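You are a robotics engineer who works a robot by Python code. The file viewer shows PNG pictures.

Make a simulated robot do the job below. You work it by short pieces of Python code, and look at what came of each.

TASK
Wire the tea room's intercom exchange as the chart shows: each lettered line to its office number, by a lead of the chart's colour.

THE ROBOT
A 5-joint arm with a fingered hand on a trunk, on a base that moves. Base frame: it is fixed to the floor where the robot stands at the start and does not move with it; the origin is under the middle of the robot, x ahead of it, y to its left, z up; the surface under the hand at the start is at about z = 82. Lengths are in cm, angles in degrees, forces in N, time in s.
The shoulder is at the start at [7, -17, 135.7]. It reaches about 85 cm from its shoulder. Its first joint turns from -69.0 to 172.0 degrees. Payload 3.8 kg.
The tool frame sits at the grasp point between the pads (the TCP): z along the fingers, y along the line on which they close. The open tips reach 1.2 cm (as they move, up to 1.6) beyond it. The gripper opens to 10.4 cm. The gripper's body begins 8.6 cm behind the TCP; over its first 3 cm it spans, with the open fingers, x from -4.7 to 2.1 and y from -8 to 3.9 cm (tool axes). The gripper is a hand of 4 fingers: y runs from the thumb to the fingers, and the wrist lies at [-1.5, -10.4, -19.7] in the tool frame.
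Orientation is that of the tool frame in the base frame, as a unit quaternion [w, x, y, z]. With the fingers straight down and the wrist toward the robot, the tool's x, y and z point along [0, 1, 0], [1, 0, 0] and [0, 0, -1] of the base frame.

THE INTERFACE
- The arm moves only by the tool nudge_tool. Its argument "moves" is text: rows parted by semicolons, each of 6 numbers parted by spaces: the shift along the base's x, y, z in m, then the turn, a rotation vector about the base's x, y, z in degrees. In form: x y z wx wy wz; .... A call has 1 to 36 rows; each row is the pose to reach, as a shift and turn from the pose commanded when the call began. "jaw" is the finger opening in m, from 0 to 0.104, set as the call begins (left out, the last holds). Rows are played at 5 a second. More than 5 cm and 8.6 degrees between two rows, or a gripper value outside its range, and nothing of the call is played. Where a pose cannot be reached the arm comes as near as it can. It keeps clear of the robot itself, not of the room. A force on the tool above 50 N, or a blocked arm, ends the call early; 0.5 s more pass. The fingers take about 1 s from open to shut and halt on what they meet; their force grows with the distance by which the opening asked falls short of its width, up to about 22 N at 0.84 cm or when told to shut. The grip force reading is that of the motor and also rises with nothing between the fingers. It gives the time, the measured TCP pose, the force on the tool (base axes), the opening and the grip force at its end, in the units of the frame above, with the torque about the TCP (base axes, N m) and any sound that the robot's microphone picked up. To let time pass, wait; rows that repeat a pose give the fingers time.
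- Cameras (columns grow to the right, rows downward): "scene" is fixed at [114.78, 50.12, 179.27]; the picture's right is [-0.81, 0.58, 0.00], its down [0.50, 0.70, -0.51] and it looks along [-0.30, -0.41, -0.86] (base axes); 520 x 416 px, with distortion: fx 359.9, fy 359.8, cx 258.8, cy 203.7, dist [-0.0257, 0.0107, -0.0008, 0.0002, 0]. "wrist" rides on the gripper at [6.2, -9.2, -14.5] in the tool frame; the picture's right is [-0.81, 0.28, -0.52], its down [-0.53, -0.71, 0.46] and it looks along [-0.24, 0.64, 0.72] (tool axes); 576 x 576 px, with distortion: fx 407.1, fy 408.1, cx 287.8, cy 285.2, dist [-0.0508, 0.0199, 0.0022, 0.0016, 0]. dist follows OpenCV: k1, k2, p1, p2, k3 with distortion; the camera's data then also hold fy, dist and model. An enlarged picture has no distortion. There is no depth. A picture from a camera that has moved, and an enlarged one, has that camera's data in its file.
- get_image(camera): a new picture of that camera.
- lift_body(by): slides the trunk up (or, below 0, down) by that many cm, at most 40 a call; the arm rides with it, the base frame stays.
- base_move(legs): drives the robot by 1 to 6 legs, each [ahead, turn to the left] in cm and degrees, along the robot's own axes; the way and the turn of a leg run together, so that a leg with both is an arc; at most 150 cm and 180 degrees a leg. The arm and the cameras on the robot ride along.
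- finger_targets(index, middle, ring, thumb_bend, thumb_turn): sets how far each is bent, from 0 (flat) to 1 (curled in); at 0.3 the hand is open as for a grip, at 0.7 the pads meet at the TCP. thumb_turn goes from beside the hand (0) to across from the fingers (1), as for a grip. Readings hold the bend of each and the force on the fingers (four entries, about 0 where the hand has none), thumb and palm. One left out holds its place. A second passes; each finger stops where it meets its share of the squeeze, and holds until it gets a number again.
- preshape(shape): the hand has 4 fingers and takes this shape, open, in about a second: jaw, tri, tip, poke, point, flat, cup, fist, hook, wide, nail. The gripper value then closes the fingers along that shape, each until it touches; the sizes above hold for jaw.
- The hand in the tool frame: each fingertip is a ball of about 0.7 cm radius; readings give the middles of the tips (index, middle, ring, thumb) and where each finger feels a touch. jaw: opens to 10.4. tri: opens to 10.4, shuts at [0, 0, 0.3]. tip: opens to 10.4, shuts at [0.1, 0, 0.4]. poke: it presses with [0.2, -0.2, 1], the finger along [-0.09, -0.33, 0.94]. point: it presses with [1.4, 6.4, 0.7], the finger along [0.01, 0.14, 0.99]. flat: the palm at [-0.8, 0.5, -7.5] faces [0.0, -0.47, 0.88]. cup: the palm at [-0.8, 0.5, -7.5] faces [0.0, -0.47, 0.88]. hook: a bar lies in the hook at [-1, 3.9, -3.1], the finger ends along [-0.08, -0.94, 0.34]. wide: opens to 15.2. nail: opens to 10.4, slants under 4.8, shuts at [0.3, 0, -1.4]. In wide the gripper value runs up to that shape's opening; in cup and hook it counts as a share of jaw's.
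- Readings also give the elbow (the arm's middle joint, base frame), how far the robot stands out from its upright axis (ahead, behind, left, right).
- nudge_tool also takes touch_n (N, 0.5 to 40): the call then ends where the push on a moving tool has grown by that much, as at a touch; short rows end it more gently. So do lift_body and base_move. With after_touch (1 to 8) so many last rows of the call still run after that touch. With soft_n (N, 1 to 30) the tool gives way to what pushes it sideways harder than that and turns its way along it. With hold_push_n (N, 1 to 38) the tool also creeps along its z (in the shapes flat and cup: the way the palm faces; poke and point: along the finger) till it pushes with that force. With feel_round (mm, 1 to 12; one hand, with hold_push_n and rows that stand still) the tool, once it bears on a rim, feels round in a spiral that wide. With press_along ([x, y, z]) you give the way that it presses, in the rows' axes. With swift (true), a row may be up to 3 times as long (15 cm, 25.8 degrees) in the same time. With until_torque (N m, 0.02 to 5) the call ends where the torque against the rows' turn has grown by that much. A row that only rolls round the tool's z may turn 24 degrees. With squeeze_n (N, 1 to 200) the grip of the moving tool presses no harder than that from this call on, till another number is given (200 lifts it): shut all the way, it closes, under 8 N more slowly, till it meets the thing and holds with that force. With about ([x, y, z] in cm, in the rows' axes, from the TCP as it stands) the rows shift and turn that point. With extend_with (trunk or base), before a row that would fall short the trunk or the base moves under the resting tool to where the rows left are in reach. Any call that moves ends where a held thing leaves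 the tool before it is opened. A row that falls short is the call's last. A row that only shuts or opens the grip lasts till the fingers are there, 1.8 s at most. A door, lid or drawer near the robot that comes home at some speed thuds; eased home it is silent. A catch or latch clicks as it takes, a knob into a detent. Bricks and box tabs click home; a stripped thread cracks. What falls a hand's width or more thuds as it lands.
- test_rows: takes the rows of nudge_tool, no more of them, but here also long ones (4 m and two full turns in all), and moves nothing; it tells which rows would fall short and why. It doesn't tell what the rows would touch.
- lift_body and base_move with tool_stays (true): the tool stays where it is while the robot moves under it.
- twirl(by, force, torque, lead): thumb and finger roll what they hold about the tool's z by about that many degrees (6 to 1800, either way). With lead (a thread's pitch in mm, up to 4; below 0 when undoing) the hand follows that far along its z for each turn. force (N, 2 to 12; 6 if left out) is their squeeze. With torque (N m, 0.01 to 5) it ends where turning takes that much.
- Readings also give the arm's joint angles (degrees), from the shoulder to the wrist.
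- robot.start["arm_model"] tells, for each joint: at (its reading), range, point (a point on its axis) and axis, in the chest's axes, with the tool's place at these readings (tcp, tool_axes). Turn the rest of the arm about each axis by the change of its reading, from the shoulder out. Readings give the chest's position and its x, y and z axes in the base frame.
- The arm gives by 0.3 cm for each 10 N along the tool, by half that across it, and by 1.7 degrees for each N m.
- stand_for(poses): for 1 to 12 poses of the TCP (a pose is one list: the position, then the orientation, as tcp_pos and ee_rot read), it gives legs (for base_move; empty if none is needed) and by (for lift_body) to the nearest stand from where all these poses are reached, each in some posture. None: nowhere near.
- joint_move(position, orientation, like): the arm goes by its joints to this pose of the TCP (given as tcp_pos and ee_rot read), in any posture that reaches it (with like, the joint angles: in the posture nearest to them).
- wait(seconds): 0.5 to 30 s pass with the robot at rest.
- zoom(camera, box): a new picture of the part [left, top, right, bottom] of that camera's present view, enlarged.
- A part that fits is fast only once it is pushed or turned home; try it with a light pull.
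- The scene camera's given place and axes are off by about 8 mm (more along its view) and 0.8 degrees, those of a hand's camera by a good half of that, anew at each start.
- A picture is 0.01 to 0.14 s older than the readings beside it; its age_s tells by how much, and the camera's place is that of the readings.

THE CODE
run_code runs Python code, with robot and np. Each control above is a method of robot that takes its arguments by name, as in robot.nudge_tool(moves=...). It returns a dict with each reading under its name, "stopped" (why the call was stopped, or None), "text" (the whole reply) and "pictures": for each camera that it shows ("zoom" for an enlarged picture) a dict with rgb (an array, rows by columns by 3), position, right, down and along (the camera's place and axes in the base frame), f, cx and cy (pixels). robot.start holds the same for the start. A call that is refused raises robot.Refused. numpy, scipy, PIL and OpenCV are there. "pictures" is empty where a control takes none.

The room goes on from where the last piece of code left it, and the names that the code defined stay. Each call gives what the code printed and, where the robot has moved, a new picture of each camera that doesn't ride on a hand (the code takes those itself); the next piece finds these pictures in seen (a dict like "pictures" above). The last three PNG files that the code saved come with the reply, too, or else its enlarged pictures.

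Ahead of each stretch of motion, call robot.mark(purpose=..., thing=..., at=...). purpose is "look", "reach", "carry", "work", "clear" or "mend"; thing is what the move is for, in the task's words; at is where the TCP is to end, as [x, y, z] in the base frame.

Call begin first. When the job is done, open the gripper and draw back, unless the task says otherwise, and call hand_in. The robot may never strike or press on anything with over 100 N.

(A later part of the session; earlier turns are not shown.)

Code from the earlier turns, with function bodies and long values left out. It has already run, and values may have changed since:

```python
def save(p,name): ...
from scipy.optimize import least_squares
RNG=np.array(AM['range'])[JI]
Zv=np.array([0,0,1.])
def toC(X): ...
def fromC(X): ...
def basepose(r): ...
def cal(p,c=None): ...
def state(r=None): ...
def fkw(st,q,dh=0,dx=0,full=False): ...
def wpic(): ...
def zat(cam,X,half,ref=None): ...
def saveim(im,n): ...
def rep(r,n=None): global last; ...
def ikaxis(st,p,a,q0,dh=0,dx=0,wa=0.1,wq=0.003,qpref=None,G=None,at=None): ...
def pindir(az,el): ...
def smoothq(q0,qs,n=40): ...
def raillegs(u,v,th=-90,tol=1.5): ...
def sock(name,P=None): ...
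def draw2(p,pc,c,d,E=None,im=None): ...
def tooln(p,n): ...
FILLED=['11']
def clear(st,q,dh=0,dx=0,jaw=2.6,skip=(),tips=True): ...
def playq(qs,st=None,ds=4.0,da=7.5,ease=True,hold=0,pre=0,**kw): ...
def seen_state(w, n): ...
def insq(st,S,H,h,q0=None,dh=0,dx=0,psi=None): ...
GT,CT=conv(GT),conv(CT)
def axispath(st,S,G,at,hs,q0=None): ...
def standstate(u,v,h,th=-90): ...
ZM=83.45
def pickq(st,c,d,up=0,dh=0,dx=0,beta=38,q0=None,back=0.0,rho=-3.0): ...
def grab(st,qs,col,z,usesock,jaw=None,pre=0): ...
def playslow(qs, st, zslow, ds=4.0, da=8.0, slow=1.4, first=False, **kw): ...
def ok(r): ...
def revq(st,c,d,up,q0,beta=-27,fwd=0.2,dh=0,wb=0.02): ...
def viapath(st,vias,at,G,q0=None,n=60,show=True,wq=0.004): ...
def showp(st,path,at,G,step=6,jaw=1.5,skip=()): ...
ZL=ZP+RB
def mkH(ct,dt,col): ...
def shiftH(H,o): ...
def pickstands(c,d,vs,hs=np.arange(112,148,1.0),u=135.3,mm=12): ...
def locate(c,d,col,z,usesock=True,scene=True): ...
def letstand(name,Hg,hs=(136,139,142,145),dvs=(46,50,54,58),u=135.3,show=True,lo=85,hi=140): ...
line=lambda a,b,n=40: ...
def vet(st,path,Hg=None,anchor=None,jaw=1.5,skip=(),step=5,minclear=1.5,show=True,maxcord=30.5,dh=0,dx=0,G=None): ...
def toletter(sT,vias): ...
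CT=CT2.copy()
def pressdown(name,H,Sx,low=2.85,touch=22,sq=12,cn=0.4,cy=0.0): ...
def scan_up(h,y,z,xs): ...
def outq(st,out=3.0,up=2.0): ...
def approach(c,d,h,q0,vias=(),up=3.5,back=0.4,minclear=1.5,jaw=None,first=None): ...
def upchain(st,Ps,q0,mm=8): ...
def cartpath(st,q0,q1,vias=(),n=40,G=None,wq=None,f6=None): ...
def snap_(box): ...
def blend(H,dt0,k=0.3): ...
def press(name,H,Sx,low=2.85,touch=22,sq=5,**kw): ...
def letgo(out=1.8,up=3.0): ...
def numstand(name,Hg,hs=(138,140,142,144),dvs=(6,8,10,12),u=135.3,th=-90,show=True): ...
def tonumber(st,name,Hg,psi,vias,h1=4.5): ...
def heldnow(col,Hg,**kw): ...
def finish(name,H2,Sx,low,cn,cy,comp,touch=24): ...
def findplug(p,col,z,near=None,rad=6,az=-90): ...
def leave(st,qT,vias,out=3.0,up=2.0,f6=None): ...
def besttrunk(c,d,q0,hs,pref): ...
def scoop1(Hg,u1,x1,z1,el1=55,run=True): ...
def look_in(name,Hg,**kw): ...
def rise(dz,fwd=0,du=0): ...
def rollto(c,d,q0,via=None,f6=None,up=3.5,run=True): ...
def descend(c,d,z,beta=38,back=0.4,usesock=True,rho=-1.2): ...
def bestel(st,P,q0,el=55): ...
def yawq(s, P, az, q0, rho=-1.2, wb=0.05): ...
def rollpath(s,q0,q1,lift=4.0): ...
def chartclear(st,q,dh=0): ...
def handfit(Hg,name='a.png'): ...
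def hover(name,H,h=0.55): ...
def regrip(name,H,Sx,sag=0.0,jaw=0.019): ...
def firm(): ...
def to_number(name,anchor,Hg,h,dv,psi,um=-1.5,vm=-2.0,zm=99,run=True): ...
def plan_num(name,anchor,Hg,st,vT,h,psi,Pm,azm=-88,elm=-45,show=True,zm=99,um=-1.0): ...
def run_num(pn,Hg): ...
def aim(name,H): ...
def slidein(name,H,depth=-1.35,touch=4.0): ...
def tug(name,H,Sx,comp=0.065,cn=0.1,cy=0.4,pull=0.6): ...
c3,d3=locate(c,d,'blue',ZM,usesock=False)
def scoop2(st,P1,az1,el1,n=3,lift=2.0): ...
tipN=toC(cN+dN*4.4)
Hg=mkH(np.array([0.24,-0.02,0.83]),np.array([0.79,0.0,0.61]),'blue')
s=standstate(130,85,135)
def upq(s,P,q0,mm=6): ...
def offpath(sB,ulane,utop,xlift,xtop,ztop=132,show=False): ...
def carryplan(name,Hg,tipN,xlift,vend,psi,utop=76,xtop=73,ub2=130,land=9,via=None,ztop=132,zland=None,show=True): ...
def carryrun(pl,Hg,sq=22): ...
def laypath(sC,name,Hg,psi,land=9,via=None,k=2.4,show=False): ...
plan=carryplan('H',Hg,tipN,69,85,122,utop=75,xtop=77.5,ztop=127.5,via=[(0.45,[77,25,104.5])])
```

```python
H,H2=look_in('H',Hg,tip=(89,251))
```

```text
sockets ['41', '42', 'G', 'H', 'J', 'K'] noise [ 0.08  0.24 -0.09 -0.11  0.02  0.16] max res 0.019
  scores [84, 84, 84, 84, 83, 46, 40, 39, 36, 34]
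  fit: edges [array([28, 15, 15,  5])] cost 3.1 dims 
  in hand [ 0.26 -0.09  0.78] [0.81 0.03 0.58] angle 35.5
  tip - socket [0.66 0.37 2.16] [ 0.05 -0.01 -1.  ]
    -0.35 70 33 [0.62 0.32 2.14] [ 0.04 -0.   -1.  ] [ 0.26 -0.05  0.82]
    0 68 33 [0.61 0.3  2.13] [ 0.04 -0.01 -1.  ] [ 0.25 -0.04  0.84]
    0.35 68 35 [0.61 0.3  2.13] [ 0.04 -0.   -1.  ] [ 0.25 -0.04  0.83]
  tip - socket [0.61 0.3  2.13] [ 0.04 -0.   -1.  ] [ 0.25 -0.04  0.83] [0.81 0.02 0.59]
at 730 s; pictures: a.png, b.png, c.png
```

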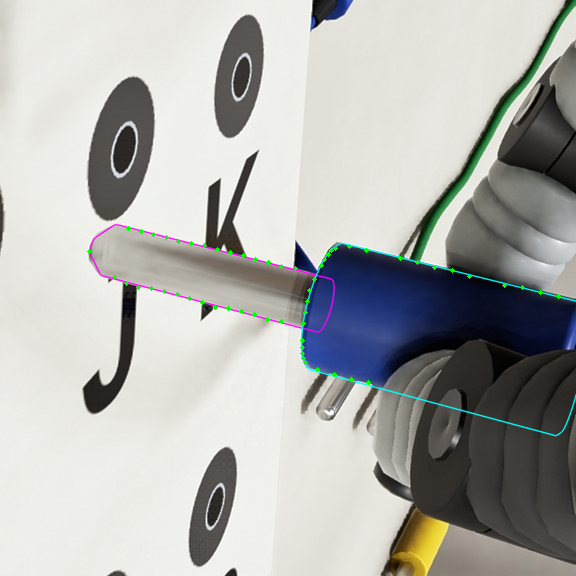

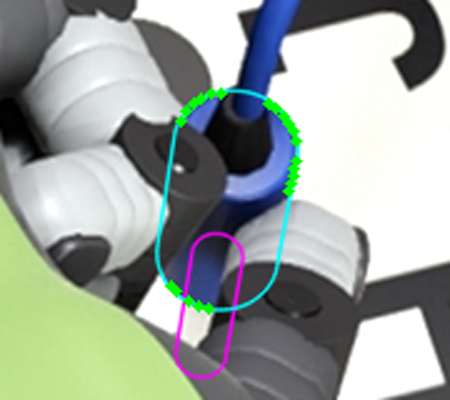

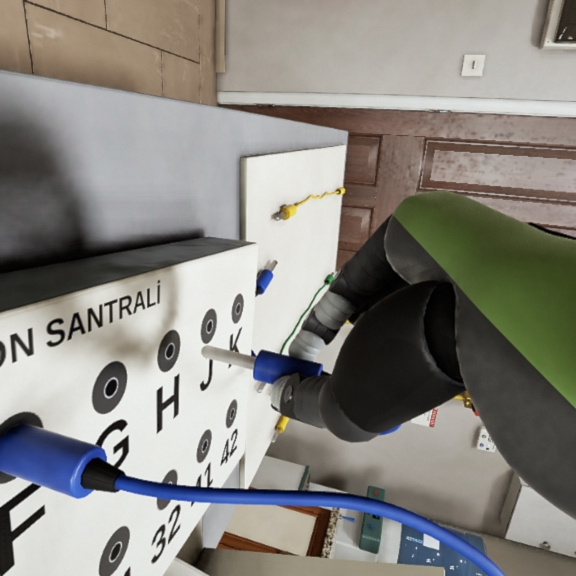

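```python
def hover(name,H,h=0.55,**kw):
    st=seen_state(H['w'],H['n']); S=sock(name); h0=H['tip'][2]-S[2]
    qs=axispath(st,S,H['Gt'],H['dt'],[(h0+h)/2,h]); r=playq(qs,st,ds=0.6,da=3,ease=False); ok(r)
    Hn=dict(ct=H['ct'],dt=H['dt'],col=H['col']); return look_in(name,Hn,**kw)
robot.mark(purpose='work',thing='blue lead, plug into line H',at=list(np.round(sock('H')+Zv*3.5,1)))
H,H2=hover('H',H2); aim('H',H2)
```

```text
path [-17.  50. 100. -30. -10.] [-16.  49.  99. -29. -12.] err 0.0 margin 44
[3] t=731.2 stop=None tcpC=[80.37 37.99 92.8 ] F=[0.3, 0.7, -0.7] M=[-0.01, -0.03, 0.02] w=1.11 g=9.1 q=[-16.2  48.9  98.5 -28.5 -12.2] base=[130.4  85.2 -90.6 135.1]
   ['finger forces: [8.0, 0.1, 0.0, 0.0, 8.0, 0.0]', 'touch: [[0.16, 0.78, 0.44], -, -, [0.17, -0.66, 0.41]]']
   miss [-0.23 -0.33  0.2 ] [-0.11  0.32 -0.09]
  sockets ['41', '42', 'J', 'K'] noise [ 0.04  0.25 -0.02 -0.02 -0.01  0.  ] max res 0.007
  scores [82, 82, 82, 80, 79, 40, 33, 33, 32, 25]
  fit: edges [array([28, 15, 15,  5])] cost 2.9 dims 
  in hand [ 0.26 -0.11  0.78] [0.82 0.03 0.58] angle 35.2
  tip - socket [-0.01 -0.1   0.6 ] [ 0.01 -0.   -1.  ]
    -0.35 79 37 [-0.02 -0.11  0.61] [ 0.   -0.01 -1.  ] [ 0.28 -0.11  0.74]
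    0 79 37 [-0.02 -0.11  0.61] [ 0.   -0.01 -1.  ] [ 0.28 -0.11  0.74]
    0.35 83 19 [-0.03 -0.14  0.58] [ 0.01  0.   -1.  ] [ 0.25 -0.07  0.83]
  tip - socket [-0.02 -0.11  0.61] [ 0.   -0.01 -1.  ] [ 0.28 -0.11  0.74] [0.81 0.03 0.59]
at 731 s; pictures: scene, a.png, b.png, c.png
```

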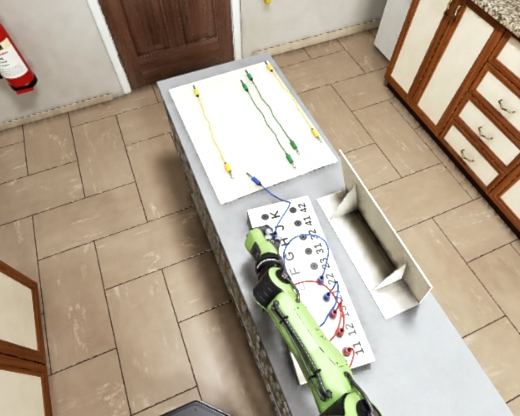

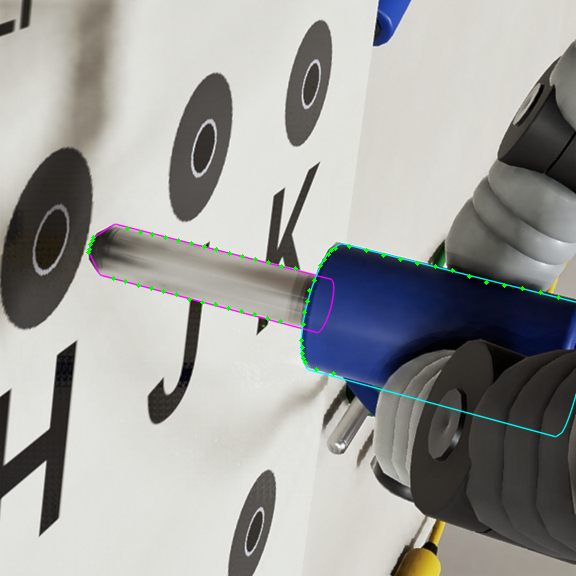

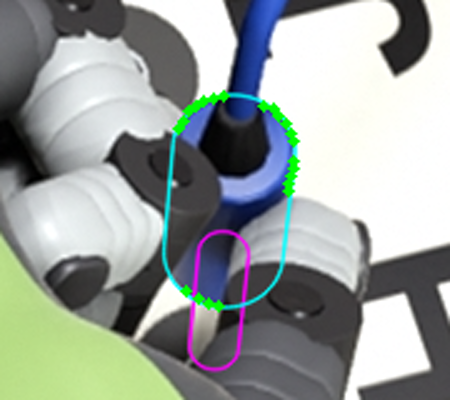

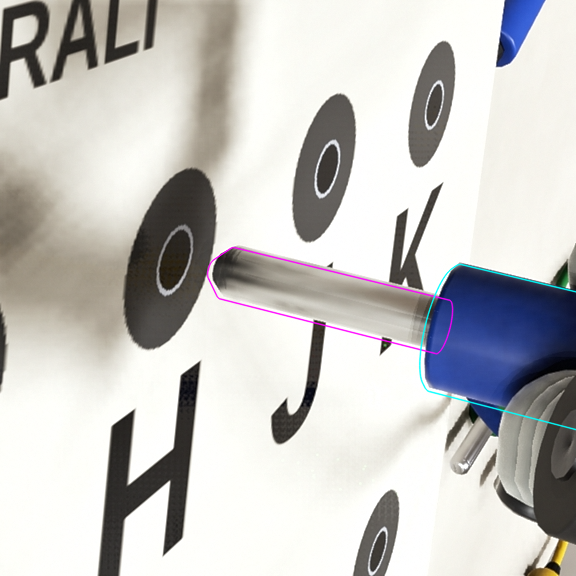

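```python
Sx=slidein('H',H2)
```

```text
path [-16.  48.  99. -30. -13.] [-15.  46.  95. -27. -16.] err 0.0 margin 45
[8] t=733.6 stop=stopped in row 8: the force on the tool changed by as much as was asked; the commanded pose now lies on the row's line, as far along as the tool got tcpC=[80.38 38.06 90.89] F=[0.0, -0.6, 0.9] M=[0.0, 0.01, -0.01] w=1.14 g=14.6 q=[-14.8  45.9  95.7 -27.5 -15.4] base=[130.5  85.3 -90.6 135. ]
   ['finger forces: [13.5, 0.0, 0.0, 0.1, 13.2, 0.1]', 'touch: [[-0.01, 0.8, 0.44], -, -, [-0.04, -0.59, 0.34]]', "stopped in row 8: the force on the tool changed by as much as was asked; the commanded pose now lies on the row's line, as far along as the tool got"]
[[0.09, 1.06, 0.34], [-0.79, -0.25, -5.91], [-2.46, -0.41, -6.61], [0.11, -1.06, 0.27]]
  sockets ['41', '42', 'J', 'K'] noise [-0.03  0.27 -0.02 -0.04 -0.02 -0.03] max res 0.009
  gap 1.9 pinch - socket [0.31 0.02 3.68]
at 734 s; pictures: scene, a.png
```

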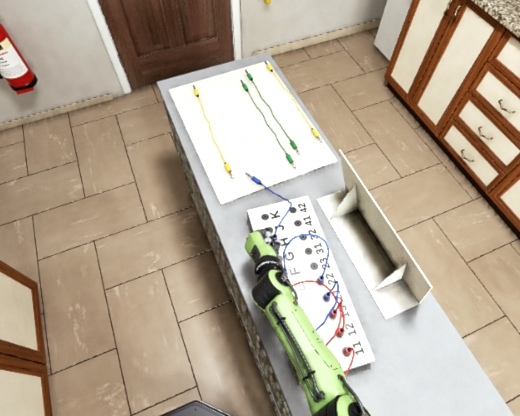

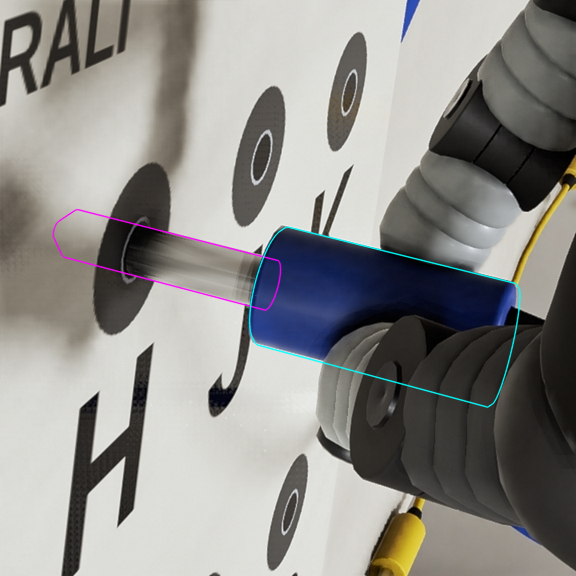

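```python
Sx=finish('H',H2,Sx,2.35,0.1,0.4,0.05)
```

```text
path [-15.  48.  97. -29. -13.] [-16.  49.  99. -31. -12.] err 0.0 margin 45
[5] t=735.7 stop=None tcpC=[80.06 38.11 93.02] F=[1.1, 0.7, -0.4] M=[0.0, 0.0, -0.01] w=1.96 g=0.1 q=[-15.7  49.   98.9 -30.9 -11.8] base=[130.4  85.3 -90.6 135. ]
   ['finger forces: [0.1, 0.1, 0.0, 0.1, 0.0, 0.1]']
   miss [-0.21 -0.1   0.05] [0.11 0.22 0.07]
  sockets ['41', '42', 'K'] noise [-0.01  0.18 -0.09 -0.01 -0.02 -0.03] max res 0.007
  gap 1.9 pinch - socket [-0.   -0.02  5.64]
  path [-16.  49.  99. -31. -12.] [-16.  49.  99. -31. -12.] err 0.0 margin 45
[6] t=737.4 stop=None tcpC=[80.07 38.08 93.03] F=[-0.5, -0.3, 0.6] M=[-0.02, 0.01, 0.01] w=0.21 g=5.0 q=[-15.6  49.   98.9 -30.9 -11.9] base=[130.4  85.3 -90.6 135.1]
   ['mean force: [0.11, -0.02, 0.28]', 'finger forces: [5.2, 0.1, 0.0, 0.0, 4.7, 0.1]', 'touch: [[0.35, 0.36, 0.51], -, -, [0.1, -0.28, 0.28]]']
   miss [-0.19 -0.16  0.18] [ 0.06  0.16 -0.01]
[[0.22, 0.89, 0.49], [-0.92, -0.33, -5.44], [-2.56, -0.73, -6.12], [-0.05, -0.85, 0.29]]
[14] t=740.5 stop=None tcpC=[80.27 38.11 90.53] F=[0.1, -2.0, 17.5] M=[-0.16, 0.02, -0.02] w=0.17 g=5.0 q=[-15.1  45.9  93.9 -24.  -16. ] base=[130.6  85.4 -90.6 135. ]
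   ['finger forces: [15.5, 0.0, 0.0, 0.0, 5.7, 0.0]', 'touch: [[0.27, 0.71, 0.54], -, -, [-0.19, -0.34, 0.2]]', 'heard: snap']
   miss [ 0.11 -0.53  0.96] [-0.53  0.43  0.35]
[[0.05, 0.81, 0.43], [-0.92, -0.22, -5.74], [-2.45, -0.49, -6.43], [-0.24, -0.83, 0.31]]
  sockets ['41', '42', 'K'] noise [ 0.15  0.13  0.03 -0.07 -0.06 -0.03] max res 0.013
  gap -0.06 pinch - socket [0.16 0.04 3.36]
  force back,y -0.4 2.0 offset back,y 0.16 0.04
at 741 s; pictures: scene, a.png
```

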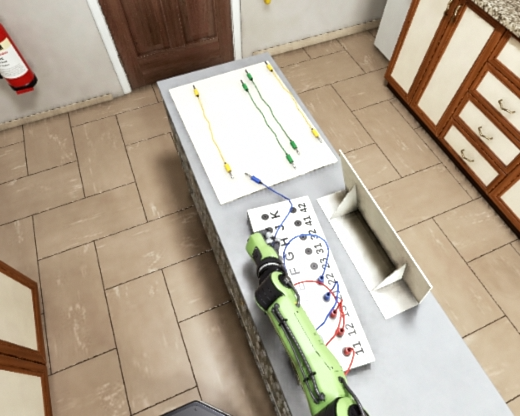

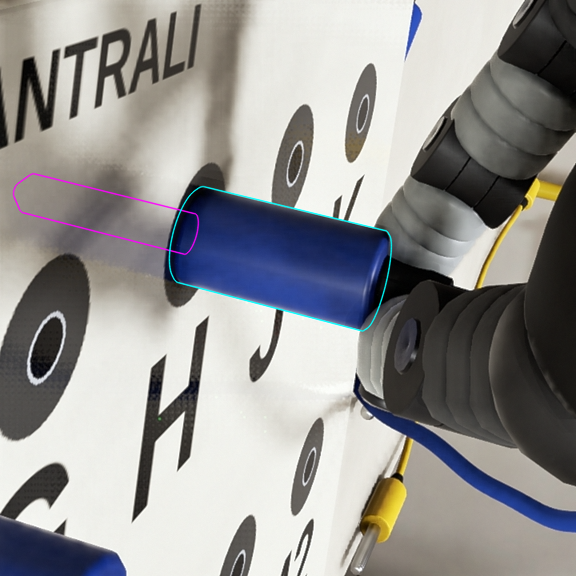

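```python
Sy=tug('H',H2,Sx,comp=0.055)
assert Sy['gap']<0.2
FILLED.append('H')
robot.mark(purpose='clear',thing='blue lead, plug in line H',at=list(np.round(sock('H')+Zv*9,1)))
letgo(1.8,4)
zs=zat('scene',fromC([74,20,85]),50); cB,dB,E=findplug(zs,'blue',ZM,near=fromC([75.5,12,ZM]),rad=3.5,az=-60); saveim(draw2(zs,cal(zs),cB,dB),'a.png')
pickstands(cB,dB,np.arange(36,62,2.0),u=130.4)
```

```text
[6] t=742.7 stop=None tcpC=[80.01 38.1  91.45] F=[-0.4, -0.2, 0.8] M=[-0.02, 0.02, 0.03] w=0.0 g=3.1 q=[-15.1  46.9  96.2 -28.  -13.9] base=[130.3  85.1 -90.6 135. ]
   ['mean force: [-0.24, -0.34, -0.21]', 'finger forces: [2.8, 0.0, 0.0, 0.0, 2.5, 0.1]', 'touch: [[0.28, 0.45, 0.36], -, -, [0.28, -0.17, 0.34]]']
   miss [-0.42  0.34 -1.01] [ 0.43 -0.73 -0.67]
  sockets ['41', '42', 'K'] noise [ 0.04  0.3  -0.07 -0.01 -0.03 -0.04] max res 0.008
  gap -0.1 pinch - socket [-0.08 -0.05  4.14]
[5] t=745.4 stop=None tcpC=[81.79 39.25 95.54] F=[0.9, -1.2, -0.6] M=[0.0, -0.02, -0.02] w=2.4 g=0.1 q=[-20.8  55.2 106.3 -33.1  -8.5] base=[130.4  85.2 -90.6 134.9]
   ['finger forces: [0.0, 0.0, 0.0, 0.0, 0.0, 0.0]']
   miss [0.17 0.31 0.14] [0.41 0.27 0.24]
  found [75.55 13.9  83.45] az -58.6 [113, 75, 74, 53, 41]
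   v36 h147 (147-147) m39 q[-27.  40.  43.  27. 105.]
   v38 h147 (146-147) m41 q[-25.  40.  43.  25. 104.]
   v40 h146 (145-146) m41 q[-25.  41.  48.  21. 105.]
   v42 h144 (143-145) m38 q[-28.  44.  56.  15. 109.]
   v44 h142 (142-143) m37 q[-29.  47.  62.  10. 112.]
   v46 h140 (139-141) m35 q[-31.  50.  67.   5. 115.]
   v48 h138 (137-139) m35 q[-31.  53.  71.   1. 117.]
   v50 h135 (135-136) m33 q[-33.  58.  77.  -3. 123.]
   v52 h132 (132-133) m31 q[-35.  63.  82.  -7. 128.]
   v54 h129 (129-130) m29 q[-37.  69.  86. -10. 135.]
   v56 h127 (126-127) m30 q[-36.  72.  87. -12. 137.]
   v58 h124 (124-124) m27 q[-38.  79.  90. -14. 145.]
at 745 s; pictures: scene, b.png, a.png
```

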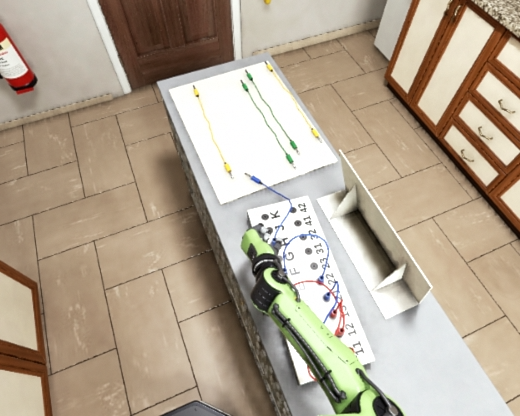

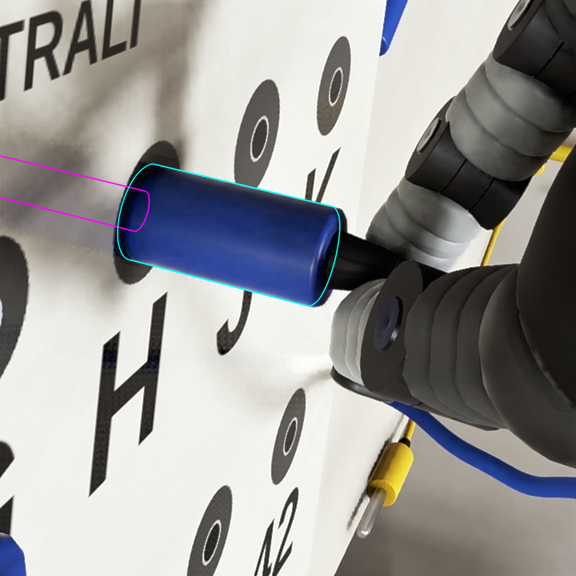

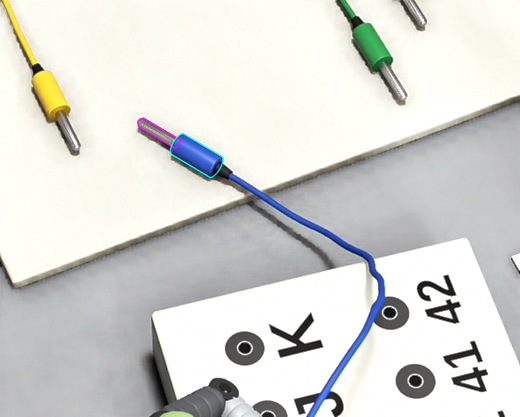

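```python
s=standstate(130.4,50,135); q_,ep,er=pickq(s,cB,dB,-0.2,q0=np.array([-33,58,77,-3,123.]),back=0.4,rho=-1.0); print(q_.round(),er.round(1),clear(s,q_,tips=False),chartclear(s,q_))
robot.mark(purpose='reach',thing='blue lead, plug for office 23',at=list(np.round(cB,1)))
rise(5,fwd=1)
r=robot.base_move(legs=[[round(basepose(last)[1]-50,1),0]]); rep(r)
def goto_free(cB,dB,col,z,q0,lift=4,usesock=False):
    zs=zat('scene',cB,45)
    st=state(); qP,ep,er=pickq(st,cB,dB,3.5,q0=np.array(q0,float),back=0.4,rho=-1.0); print(qP.round(),er.round(1))
    p2=rollpath(st,st['q'],qP,lift=lift); assert vet(st,p2,jaw=2.6,step=8)
    r=playq(p2,st,jaw=0.026,squeeze_n=8)
    c3,d3=locate(cB,dB,col,z,usesock=usesock); save(wpic(),'b.png'); return c3,d3
zs=zat('scene',fromC([74,20,85]),50); cB,dB,E=findplug(zs,'blue',ZM,near=cB,rad=3.5,az=-60)
c3,d3=goto_free(cB,dB,'blue',ZM,[-33,58,77,-3,123])
st,qs,e=descend(c3,d3,ZM,usesock=False,rho=-0.8)
```

```text
[-33.  57.  76.  -1. 122.] [ 0.8  1.  -0.1] ('table', 0.9, 13) (np.float64(14.8), np.int64(18))
  vet {'cl': 3.8, 'cord': 0.0, 'tip': 99.0, 'dq': 1.0, 'm': 31.0} OK
[2] t=746.4 stop=None tcpC=[ 81.87  38.13 100.53] F=[0.0, -0.4, 0.3] M=[0.0, 0.0, 0.01] w=2.41 g=0.1 q=[-17.1  57.3 113.1 -45.9  -8.9] base=[130.4  85.2 -90.6 134.9]
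   ['finger forces: [0.0, 0.0, 0.0, 0.1, 0.1, 0.0]']
   miss [0.12 0.07 0.16] [-0.12 -0.22 -0.13]
[None] t=749.1 stop=None tcpC=[ 81.51   2.61 100.45] F=[0.1, -0.5, -0.2] M=[0.0, 0.0, -0.02] w=2.41 g=0.0 q=[-17.1  57.3 113.1 -45.9  -8.9] base=[130.   49.9 -90.6 135. ]
   ['finger forces: [0.0, 0.0, 0.1, 0.0, 0.0, 0.0]']
Traceback (most recent call last):
  File "code298", line 11, in <module>
    zs=zat('scene',fromC([74,20,85]),50); cB,dB,E=findplug(zs,'blue',ZM,near=cB,rad=3.5,az=-60)
                                                  ~~~~~~~~^^^^^^^^^^^^^^^^^^^^^^^^^^^^^^^^^^^^^
  File "code197", line 8, in findplug
    P=np.array([hit(pc,a,b,z) for a,b in zip(xx[::3],yy[::3])]); c=P.mean(0); d=np.linalg.svd(P-c)[2][0]; d[2]=0; d/=np.linalg.norm(d); res=[]
                                                                                ~~~~~~~~~~~~~^^^^^
numpy._core._exceptions._ArrayMemoryError: Unable to allocate 38.9 GiB for an array with shape (72280, 72280) and data type float64
at 749 s; pictures: scene, 952_zoom.png
```

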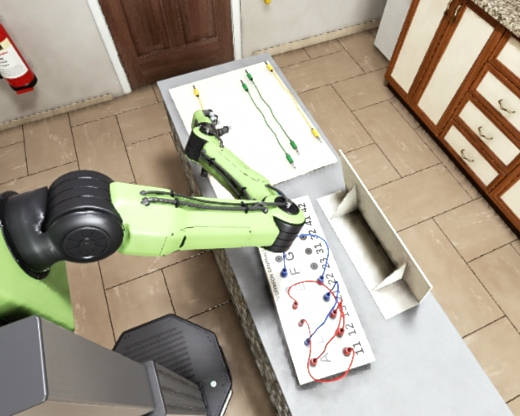

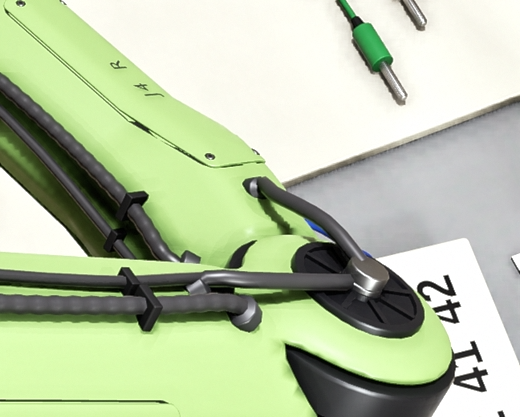

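```python
c3,d3=goto_free(cB,dB,'blue',ZM,[-33,58,77,-3,123])
st,qs,e=descend(c3,d3,ZM,usesock=False,rho=-0.8)
```

```text
[-41.  68.  81.   1. 132.] [ 4.2  5.4 -0.7]
    [-28.  70. 110. -37.  19.] [78.9  4.9 98. ] az22 el-86 ('table', 14.5, 6) m 34 
    [-35.  78. 106. -29.  47.] [78.5  6.9 95.2] az-2 el-68 ('table', 11.5, 6) m 31 
    [-38.  79. 100. -19.  75.] [78.8  8.1 92.9] az-16 el-45 ('table', 9.0, 6) m 28 
    [-40.  76.  92.  -9. 103.] [77.5 10.1 90.5] az-31 el-22 ('table', 6.8, 6) m 26 
    [-41.  68.  81.   1. 132.] [75.3 14.2 86.9] az-53 el-1 ('table', 3.6, 0) m 25 
  vet {'cl': 3.6, 'cord': 0.0, 'tip': 99.0, 'dq': 3.6, 'm': 25.4} OK
[18] t=753.1 stop=None tcpC=[75.09 14.51 87.76] F=[0.0, 0.4, 0.4] M=[-0.03, 0.01, 0.01] w=2.41 g=0.0 q=[-40.4  67.5  80.7   0.8 131.2] base=[130.   50.  -90.6 135.1]
   ['finger forces: [0.0, 0.1, 0.0, 0.0, 0.1, 0.0]']
   miss [-0.09  0.    0.04] [-0.22 -0.05 -0.22]
  scores [87, 86, 86, 86, 86, 52, 51, 38, 30]
  fit: edges [array([28, 14, 15,  5])] cost 1.1 dims 
  moved by [ 0.02 -0.09  0.  ] 0.1 now [75.58 13.81 83.45] -58.4
  from 3.38 side 0.06 [-33.  57.  77.  -2. 120.] roll -1.1 yaw 1.2 pitch -0.1 ('table', 0.9, 13) margin 33
at 753 s; pictures: scene, a.png, b.png
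```

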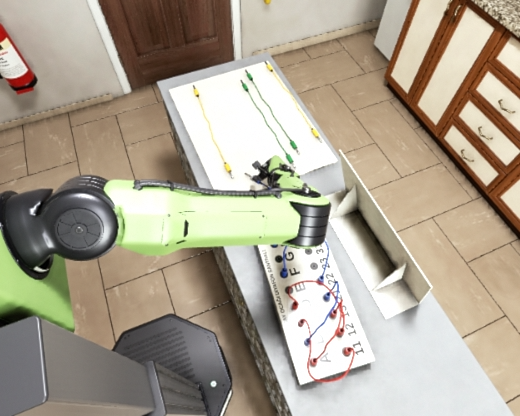

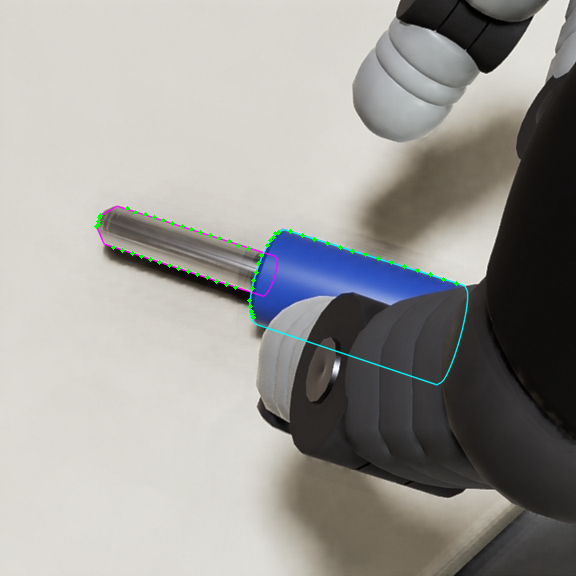

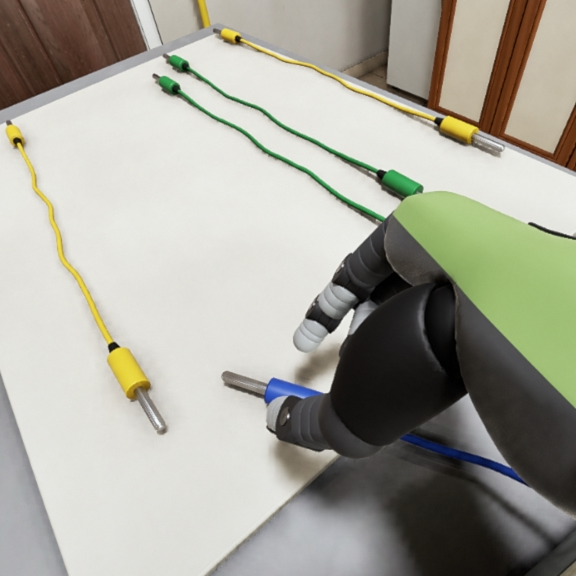

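```python
ct,dt=grab(st,qs,'blue',ZM,False)
Hg=mkH(ct,dt,'blue'); st=state()
numstand('23',Hg,hs=(141.5,143),dvs=(4,6,8),u=130.0)
pn=plan_num('23','H',Hg,st,54.5,141.5,15,[74,19,96])
```

```text
[17] t=756.7 stop=stopped in row 15: the force on the tool changed by as much as was asked; the commanded pose now lies on the row's line, as far along as the tool got tcpC=[75.26 14.4  84.09] F=[-0.4, 0.4, 0.1] M=[0.01, 0.03, 0.05] w=2.56 g=0.2 q=[-32.7  57.1  76.9  -2.2 120. ] base=[130.1  50.1 -90.6 134.9]
   ['finger forces: [0.7, 0.0, 0.0, 0.0, 0.1, 0.0]', 'touch: [[-0.56, 2.0, 1.1], -, -, -]', "stopped in row 15: the force on the tool changed by as much as was asked; the commanded pose now lies on the row's line, as far along as the tool got"]
[[0.0, 2.0, 0.44], [-0.79, -0.43, -4.74], [-2.54, -0.68, -5.54], [0.02, -2.11, 0.34]]
  grip point over the axis -0.13 rho -0.9
[5] t=758.1 stop=None tcpC=[75.2  14.33 84.19] F=[-0.7, 0.0, 3.2] M=[-0.03, 0.03, 0.0] w=1.02 g=7.8 q=[-32.4  56.9  76.5  -2.  119.7] base=[130.1  50.1 -90.6 134.9]
   ['mean force: [-0.54, 0.14, 3.24]', 'finger forces: [8.8, 0.0, 0.1, 0.0, 7.6, 0.1]', 'touch: [[-0.05, 0.89, 0.47], -, -, [0.0, -0.75, 0.53]]']
   miss [-0.06 -0.11  0.18] [-0.02  0.05  0.01]
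[[0.13, 1.31, 0.39], [-0.83, -0.32, -5.17], [-2.5, -0.74, -5.85], [0.05, -1.18, 0.31]] contacts outward [0.17 0.2 ]
  scores [87, 86, 86, 86, 41, 40, 39, 39, 30, 29]
  fit: edges [array([28, 14, 14,  5])] cost 1.0 dims 
  in hand [0.2  0.07 0.93] [ 0.79 -0.04  0.61] angle 37.4 height 0.02 0.008
  depth -0.15
   (141.5, 52.0, 18.0, 16, 0.0, ('panel', 3.2, 1), array([-38.,  48.,  92., -99.,  76.]))
   (141.5, 54.0, 16.0, 14, 0.0, ('panel', 3.2, 1), array([ -33.,   47.,   90., -101.,   73.]))
   (141.5, 56.0, 14.0, 11, 0.0, ('panel', 3.2, 1), array([ -27.,   46.,   86., -104.,   71.]))
   (143, 52.0, 14.0, 16, 0.0, ('panel', 3.2, 1), array([-33.,  45.,  87., -99.,  75.]))
   (143, 54.0, 12.0, 14, 0.0, ('panel', 3.2, 1), array([ -28.,   44.,   84., -101.,   73.]))
   (143, 56.0, 8.0, 12, 0.0, ('panel', 3.2, 1), array([ -23.,   43.,   79., -103.,   71.]))
    [-31.  57.  82. -18. 115.] [74.3 13.6 89.8] az-59 el-8 ('table', 6.5, 6) m 35  tip2.4 cord27
    [-30.  57.  88. -34. 111.] [73.6 13.8 90.5] az-64 el-17 ('table', 7.0, 6) m 36  tip2.3 cord26
    [-28.  56.  94. -50. 107.] [73.3 14.8 91.7] az-70 el-25 ('table', 8.2, 6) m 38  tip2.8 cord25
    [-27.  56. 100. -66. 102.] [73.4 16.6 93.6] az-77 el-34 ('table', 9.9, 6) m 39  tip4.1 cord24
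    [-25.  56. 106. -82.  98.] [74. 19. 96.] az-84 el-42 ('panel', 10.0, 6) m 33  tip5.9 cord22
  vet {'cl': 6.5, 'cord': 26.6, 'tip': 2.2, 'dq': 2.0, 'm': 32.7} OK
  vet {'cl': 8.1, 'cord': 18.6, 'tip': 5.9, 'dq': 0.0, 'm': 32.7} OK
    [-31.  60. 109. -84.  96.] [73.3 26.1 97. ] az-83 el-49 ('panel', 8.8, 6) m 31  tip6.5 cord18
    [-36.  64. 111. -87.  93.] [72.8 29.1 97.8] az-82 el-57 ('panel', 9.6, 6) m 28  tip6.9 cord17
    [-42.  67. 113. -90.  90.] [72.2 32.4 98.5] az-82 el-66 ('H', 9.5, 6) m 24  tip7.3 cord17
    [-47.  69. 115. -94.  86.] [71.9 36.7 98.9] az-86 el-76 ('H', 9.0, 6) m 19  tip7.3 cord17
    [-49.  66. 114. -99.  81.] [72.  41.3 98.7] az-99 el-84 ('H', 9.4, 7) m 16  tip7.0 cord17
    [ -47.   61.  111. -102.   77.] [72.3 44.6 97.7] az-135 el-88 ('22', 8.3, 6) m 13  tip5.9 cord17
    [ -43.   56.  107. -106.   74.] [72.9 46.9 96.6] az139 el-88 ('22', 6.1, 6) m 9  tip4.8 cord17
    [ -42.   53.  102. -101.   75.] [72.8 48.2 93.8] az133 el-90 ('22', 3.3, 6) m 14  tip2.0 cord17
  vet {'cl': 3.3, 'cord': 18.4, 'tip': 2.0, 'dq': 1.6, 'm': 9.3} OK
at 758 s; pictures: scene, b.png
```

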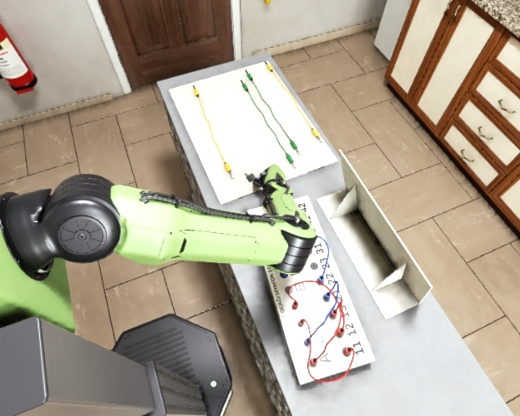

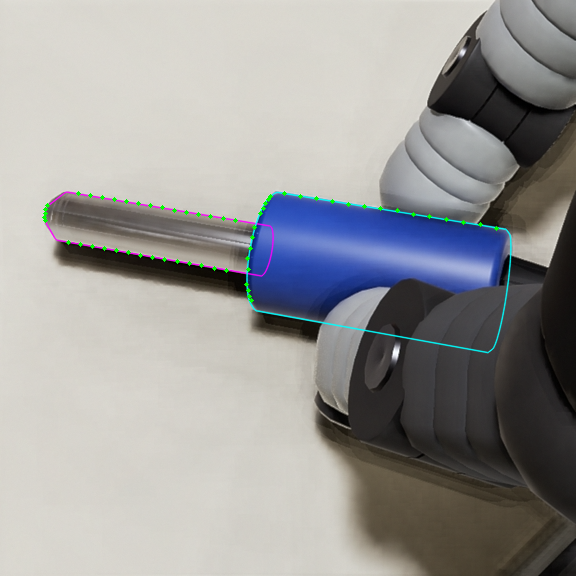

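```python
def run_num(pn,Hg):
    name=pn['name']; S=sock(name); Sc=toC(S)
    robot.mark(purpose='carry',thing=f"{Hg['col']} lead, plug for office {name}",at=list(np.round(S+Zv*7,1)))
    if pn['dh']>2: r=robot.lift_body(by=round(pn['dh'],1)); rep(r); ok(r)
    r=playq(pn['p1'],state(),squeeze_n=firm() if pn['dh']>2 else 20); ok(r)
    if pn['dh']<-1 or 1<pn['dh']<=2: r=robot.lift_body(by=round(pn['dh'],1)); rep(r); ok(r)
    dv=basepose(last)[1]-pn['vT']
    if abs(dv)>1: r=robot.base_move(legs=[[round(dv,1),0]]); rep(r); ok(r)
    st=state(); P0=toC(st['p']); p2=tonumber(st,name,Hg,pn['psi'],[(0.55,[Sc[0]+pn['um'],P0[1]*0.4+Sc[1]*0.6,pn['zm']])]); assert vet(st,p2,Hg,pn['anchor'],maxcord=33.5,show=False)
    r=playq(p2,st); ok(r); print(r['fingertips'])
Hg=mkH(np.array([0.23,0.0,0.85]),dt,'blue')
pn=plan_num('23','H',Hg,st,54,141.5,16,[74,19,96],show=False,zm=97.5); assert pn['good']
run_num(pn,Hg)
H,H2=look_in('23',Hg)
```

```text
vet {'cl': 6.5, 'cord': 26.6, 'tip': 2.3, 'dq': 2.0, 'm': 32.7} OK
  vet {'cl': 8.2, 'cord': 19.0, 'tip': 6.0, 'dq': 0.0, 'm': 32.7} OK
  vet {'cl': 3.2, 'cord': 18.7, 'tip': 2.0, 'dq': 1.5, 'm': 10.1} OK
[None] t=759.4 stop=None tcpC=[75.25 14.45 90.56] F=[0.2, 0.3, -0.4] M=[0.02, 0.02, 0.01] w=0.88 g=3.4 q=[-32.5  56.7  76.6  -2.  119.6] base=[130.   49.9 -90.6 141.4]
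   ['finger forces: [3.3, 0.0, 0.0, 0.1, 3.2, 0.0]', 'touch: [[0.06, 0.89, 0.42], -, -, [0.06, -0.6, 0.52]]']
[8] t=762.1 stop=None tcpC=[74.32 18.56 96.66] F=[0.4, 0.3, 0.0] M=[0.03, 0.01, 0.0] w=0.95 g=10.3 q=[-25.2  56.  105.8 -82.3  97.6] base=[130.   49.9 -90.6 141.4]
   ['finger forces: [9.0, 0.0, 0.1, 0.1, 8.8, 0.0]', 'touch: [[0.08, 0.8, 0.47], -, -, [0.14, -0.61, 0.37]]']
   miss [ 0.   -0.08  0.05] [-0.08  0.08  0.19]
[None] t=763.6 stop=None tcpC=[74.35 22.44 96.65] F=[0.1, 0.9, 0.5] M=[0.02, -0.02, 0.02] w=0.96 g=10.0 q=[-25.2  56.  105.8 -82.3  97.7] base=[130.   53.8 -90.6 141.5]
   ['finger forces: [8.9, 0.1, 0.1, 0.1, 8.9, 0.1]', 'touch: [[0.03, 0.78, 0.54], -, -, [0.08, -0.56, 0.37]]']
  vet {'cl': 3.2, 'cord': 18.9, 'tip': 2.0, 'dq': 1.5, 'm': 10.3} OK
[10] t=766.4 stop=None tcpC=[72.95 47.7  94.11] F=[0.3, -0.1, 0.7] M=[0.04, -0.02, -0.02] w=0.95 g=9.6 q=[ -44.2   53.7  102.9 -100.4   76.3] base=[129.9  53.9 -90.6 141.5]
   ['finger forces: [8.9, 0.0, 0.0, 0.0, 8.8, 0.0]', 'touch: [[-0.01, 0.82, 0.48], -, -, [0.05, -0.59, 0.32]]']
   miss [-0.12  0.16  0.05] [ 0.06  0.07 -0.19]
[[0.13, 1.26, 0.41], [-0.71, -0.25, -5.91], [-2.5, -0.32, -6.61], [0.15, -1.08, 0.32]]
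  sockets ['41'] noise [ 0.02  0.04 -0.02  0.01 -0.    0.  ] max res 0.001
  scores [89, 89, 89, 89, 88, 42, 38, 37, 35, 28]
  fit: edges [array([28, 17, 15,  5])] cost 2.3 dims 
  in hand [ 0.22 -0.03  0.85] [ 0.81 -0.    0.59] angle 36.1
  tip - socket [-0.18  0.04  1.94] [-0.03 -0.03 -1.  ]
    -0.35 90 0 [-0.24  0.09  1.9 ] [-0.02 -0.04 -1.  ] [0.19 0.03 0.95]
    0 90 0 [-0.24  0.09  1.9 ] [-0.02 -0.04 -1.  ] [0.19 0.03 0.95]
    0.35 90 0 [-0.24  0.09  1.9 ] [-0.02 -0.04 -1.  ] [0.19 0.03 0.95]
  tip - socket [-0.24  0.09  1.9 ] [-0.03 -0.04 -1.  ] [0.19 0.03 0.95] [ 0.81 -0.01  0.58]
at 766 s; pictures: scene, a.png, b.png, c.png
```

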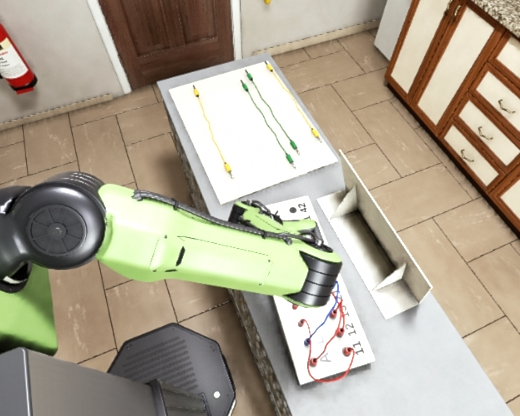

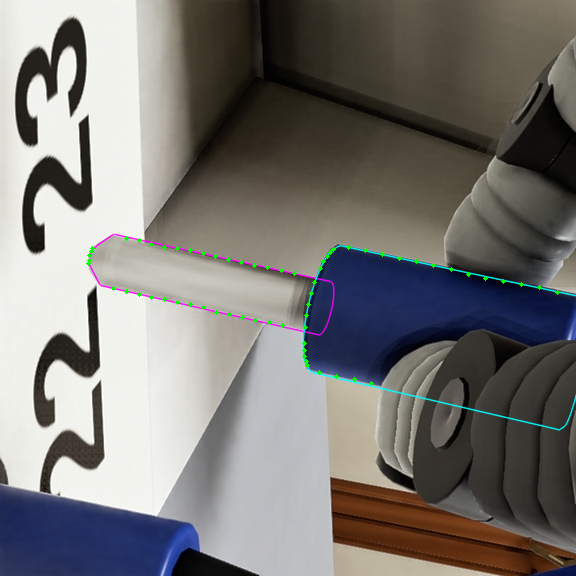

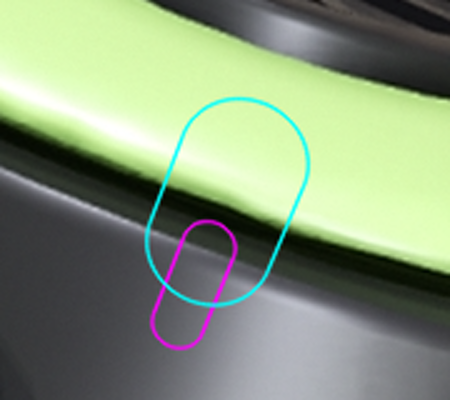

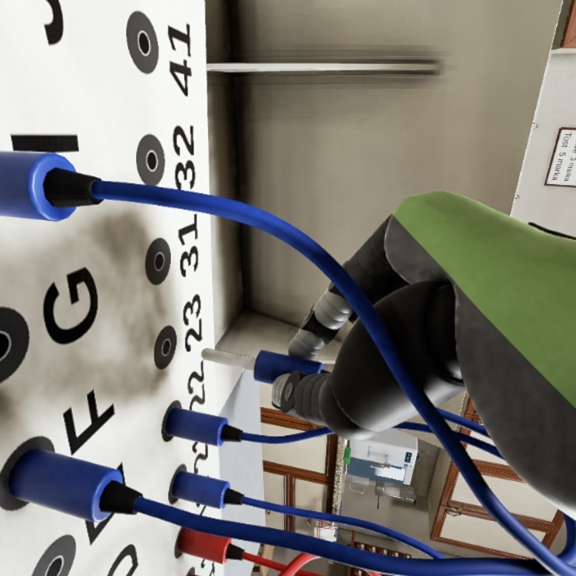

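```python
robot.mark(purpose='work',thing='blue lead, plug into office 23',at=list(np.round(sock('23')+Zv*3.5,1)))
H,H2=hover('23',H2); aim('23',H2)
```

```text
path [ -41.   52.  100. -101.   72.] [ -38.   50.   98. -101.   71.] err 0.0 margin 14
[3] t=768.0 stop=None tcpC=[73.01 47.37 92.7 ] F=[0.0, 0.1, -0.2] M=[0.02, 0.03, 0.03] w=0.95 g=9.3 q=[ -38.5   50.4   97.8 -101.    71.2] base=[130.   53.9 -90.6 141.5]
   ['finger forces: [8.9, 0.0, 0.0, 0.1, 8.8, 0.0]', 'touch: [[-0.1, 0.82, 0.5], -, -, [-0.07, -0.59, 0.38]]']
   miss [-0.06 -0.03  0.08] [-0.15  0.08  0.34]
  sockets ['32', '41'] noise [ 0.1   0.04 -0.06  0.01 -0.01  0.01] max res 0.003
  scores [89, 89, 88, 88, 37, 35, 35, 30, 30, 28]
  fit: edges [array([28, 17, 15,  5])] cost 2.3 dims 
  in hand [ 0.21 -0.02  0.87] [ 0.81 -0.01  0.59] angle 36.0
  tip - socket [ 0.14 -0.07  0.61] [ 0.  0. -1.]
    -0.35 91 0 [ 0.08 -0.01  0.57] [ 0.01 -0.   -1.  ] [0.18 0.04 0.98]
    0 91 0 [ 0.08 -0.01  0.57] [ 0.01 -0.   -1.  ] [0.18 0.04 0.97]
    0.35 90 0 [ 0.08 -0.01  0.58] [ 0.01 -0.   -1.  ] [0.18 0.04 0.97]
  tip - socket [ 0.08 -0.01  0.57] [ 0.01 -0.   -1.  ] [0.18 0.04 0.98] [ 0.81 -0.02  0.58]
at 768 s; pictures: scene, a.png, b.png, c.png
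```

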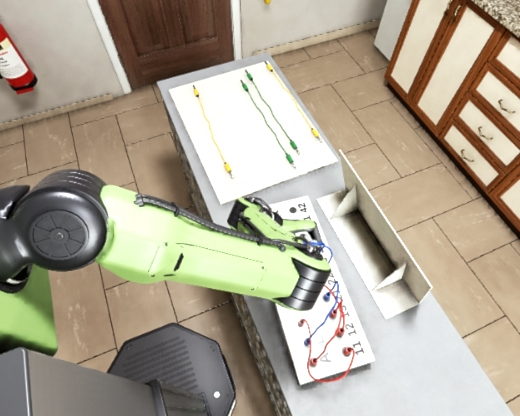

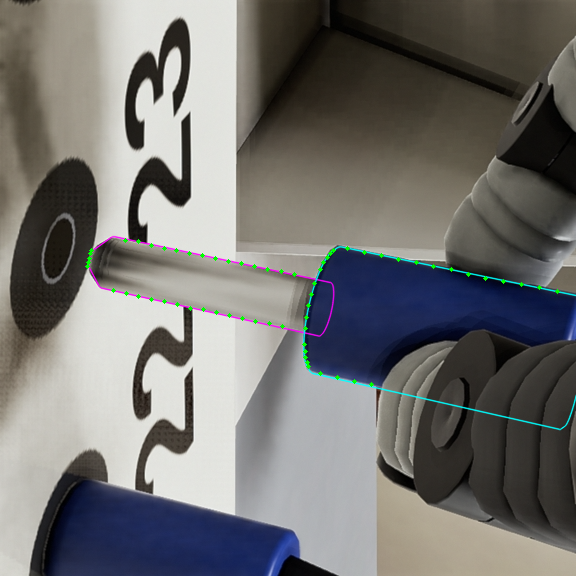

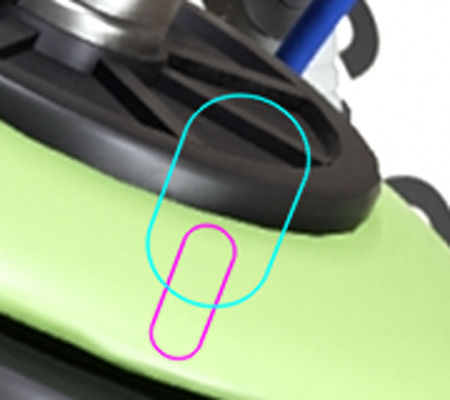

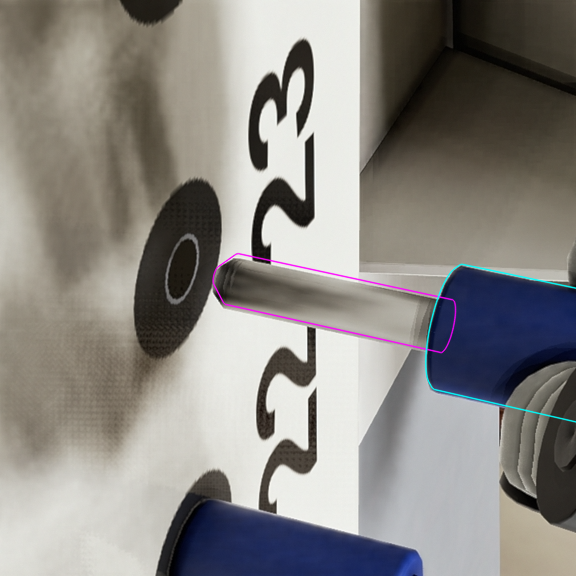

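```python
Sx=slidein('23',H2)
```

```text
path [ -37.   50.   96. -102.   71.] [ -31.   47.   89. -102.   70.] err 0.0 margin 13
[9] t=770.3 stop=None tcpC=[72.98 47.27 90.88] F=[-0.7, -0.3, 2.3] M=[0.02, 0.01, -0.04] w=0.88 g=17.8 q=[ -31.2   46.6   89.5 -102.8   69.8] base=[130.   53.9 -90.5 141.5]
   ['finger forces: [10.9, 0.1, 0.1, 0.0, 10.7, 0.1]', 'touch: [[0.03, 0.9, 0.51], -, -, [0.01, -0.5, 0.41]]']
[[0.05, 1.32, 0.3], [-0.71, -0.25, -5.91], [-2.51, -0.4, -6.59], [0.14, -1.07, 0.34]]
  sockets ['31', 'G'] noise [ 0.01  0.06  0.05  0.01  0.02 -0.02] max res 0.004
  gap 1.9 pinch - socket [ 0.21 -0.56  3.73]
at 770 s; pictures: scene, a.png
```

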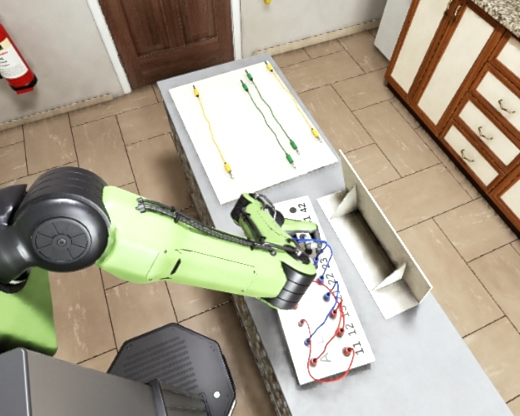

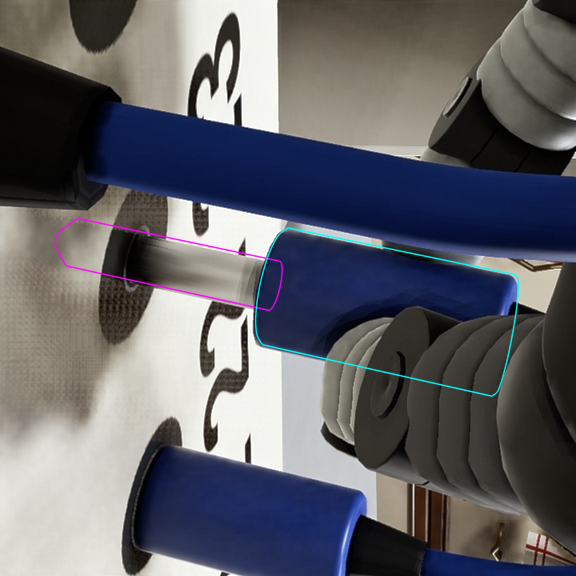

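```python
g0=Sx['gap']; Sx=regrip('23',H2,Sx,sag=-0.1); t,R=tooln(Sx['w'],Sx['n']); o_=t+R@CT-sock('23'); print(toC(o_),toC(Sx['w']['position']))
assert np.hypot(*o_[:2])<0.5 and abs(Sx['gap']-g0)<0.25
Sx=press('23',H2,Sx,low=2.7,touch=24,cn=0.15,cy=0.1)
```

```text
path [ -36.   49.   94. -101.   71.] [ -40.   51.   98. -101.   72.] err 0.0 margin 14
[5] t=772.4 stop=None tcpC=[72.83 47.93 92.95] F=[-0.4, -0.1, -0.8] M=[0.01, 0.03, 0.01] w=1.77 g=0.1 q=[ -39.7   50.9   98.1 -100.8   72. ] base=[130.   54.  -90.5 141.5]
   ['finger forces: [0.0, 0.0, 0.0, 0.0, 0.0, 0.0]']
   miss [-0.11  0.08 -0.04] [-0.05 -0.01  0.21]
  sockets ['31', '32'] noise [ 0.06  0.13  0.01  0.04 -0.02  0.02] max res 0.007
  gap 1.94 pinch - socket [-0.06  0.06  5.66]
[-0.06  0.06  5.66] [86.21 35.73 96.03]
  path [ -40.   51.   98. -101.   72.] [ -40.   51.   98. -101.   72.] err 0.0 margin 14
[6] t=774.1 stop=None tcpC=[72.84 47.92 92.92] F=[-2.8, 0.0, 1.6] M=[-0.01, 0.01, 0.02] w=0.01 g=4.9 q=[ -39.5   50.8   98.  -101.    71.8] base=[129.9  53.9 -90.5 141.5]
   ['mean force: [-1.2, -0.12, 1.32]', 'finger forces: [7.5, 0.1, 0.0, 0.0, 5.5, 0.0]', 'touch: [[0.22, 0.14, 0.43], -, -, [0.05, -0.6, 0.34]]']
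   miss [-0.12  0.07  0.03] [ 0.06 -0.01  0.  ]
[[0.07, 0.43, 0.48], [-0.84, -0.48, -5.36], [-2.41, -0.67, -6.21], [-0.09, -1.09, 0.23]]
[12] t=776.8 stop=None tcpC=[73.01 47.68 90.65] F=[-6.0, 4.1, 16.5] M=[0.02, 0.07, -0.01] w=0.01 g=4.8 q=[ -29.9   45.9   87.3 -103.1   69.9] base=[130.1  54.  -90.6 141.5]
   ['finger forces: [20.0, 0.0, 0.0, 0.0, 4.1, 0.0]', 'touch: [[0.27, 0.64, 0.61], -, -, [-0.07, -0.27, 0.22]]', 'heard: snap']
   miss [-0.06 -0.04  0.73] [ 0.68  0.5  -0.08]
[[0.16, 0.79, 0.49], [-0.85, -0.25, -5.75], [-2.51, -0.51, -6.42], [-0.21, -0.91, 0.29]]
  sockets ['31', 'G'] noise [ 0.08  0.04  0.05  0.01  0.03 -0.01] max res 0.004
  gap 0.14 pinch - socket [ 0.16 -0.21  3.43]
  force back,y -4.6 5.7 offset back,y 0.24 -0.09
at 777 s; pictures: scene, a.png
```

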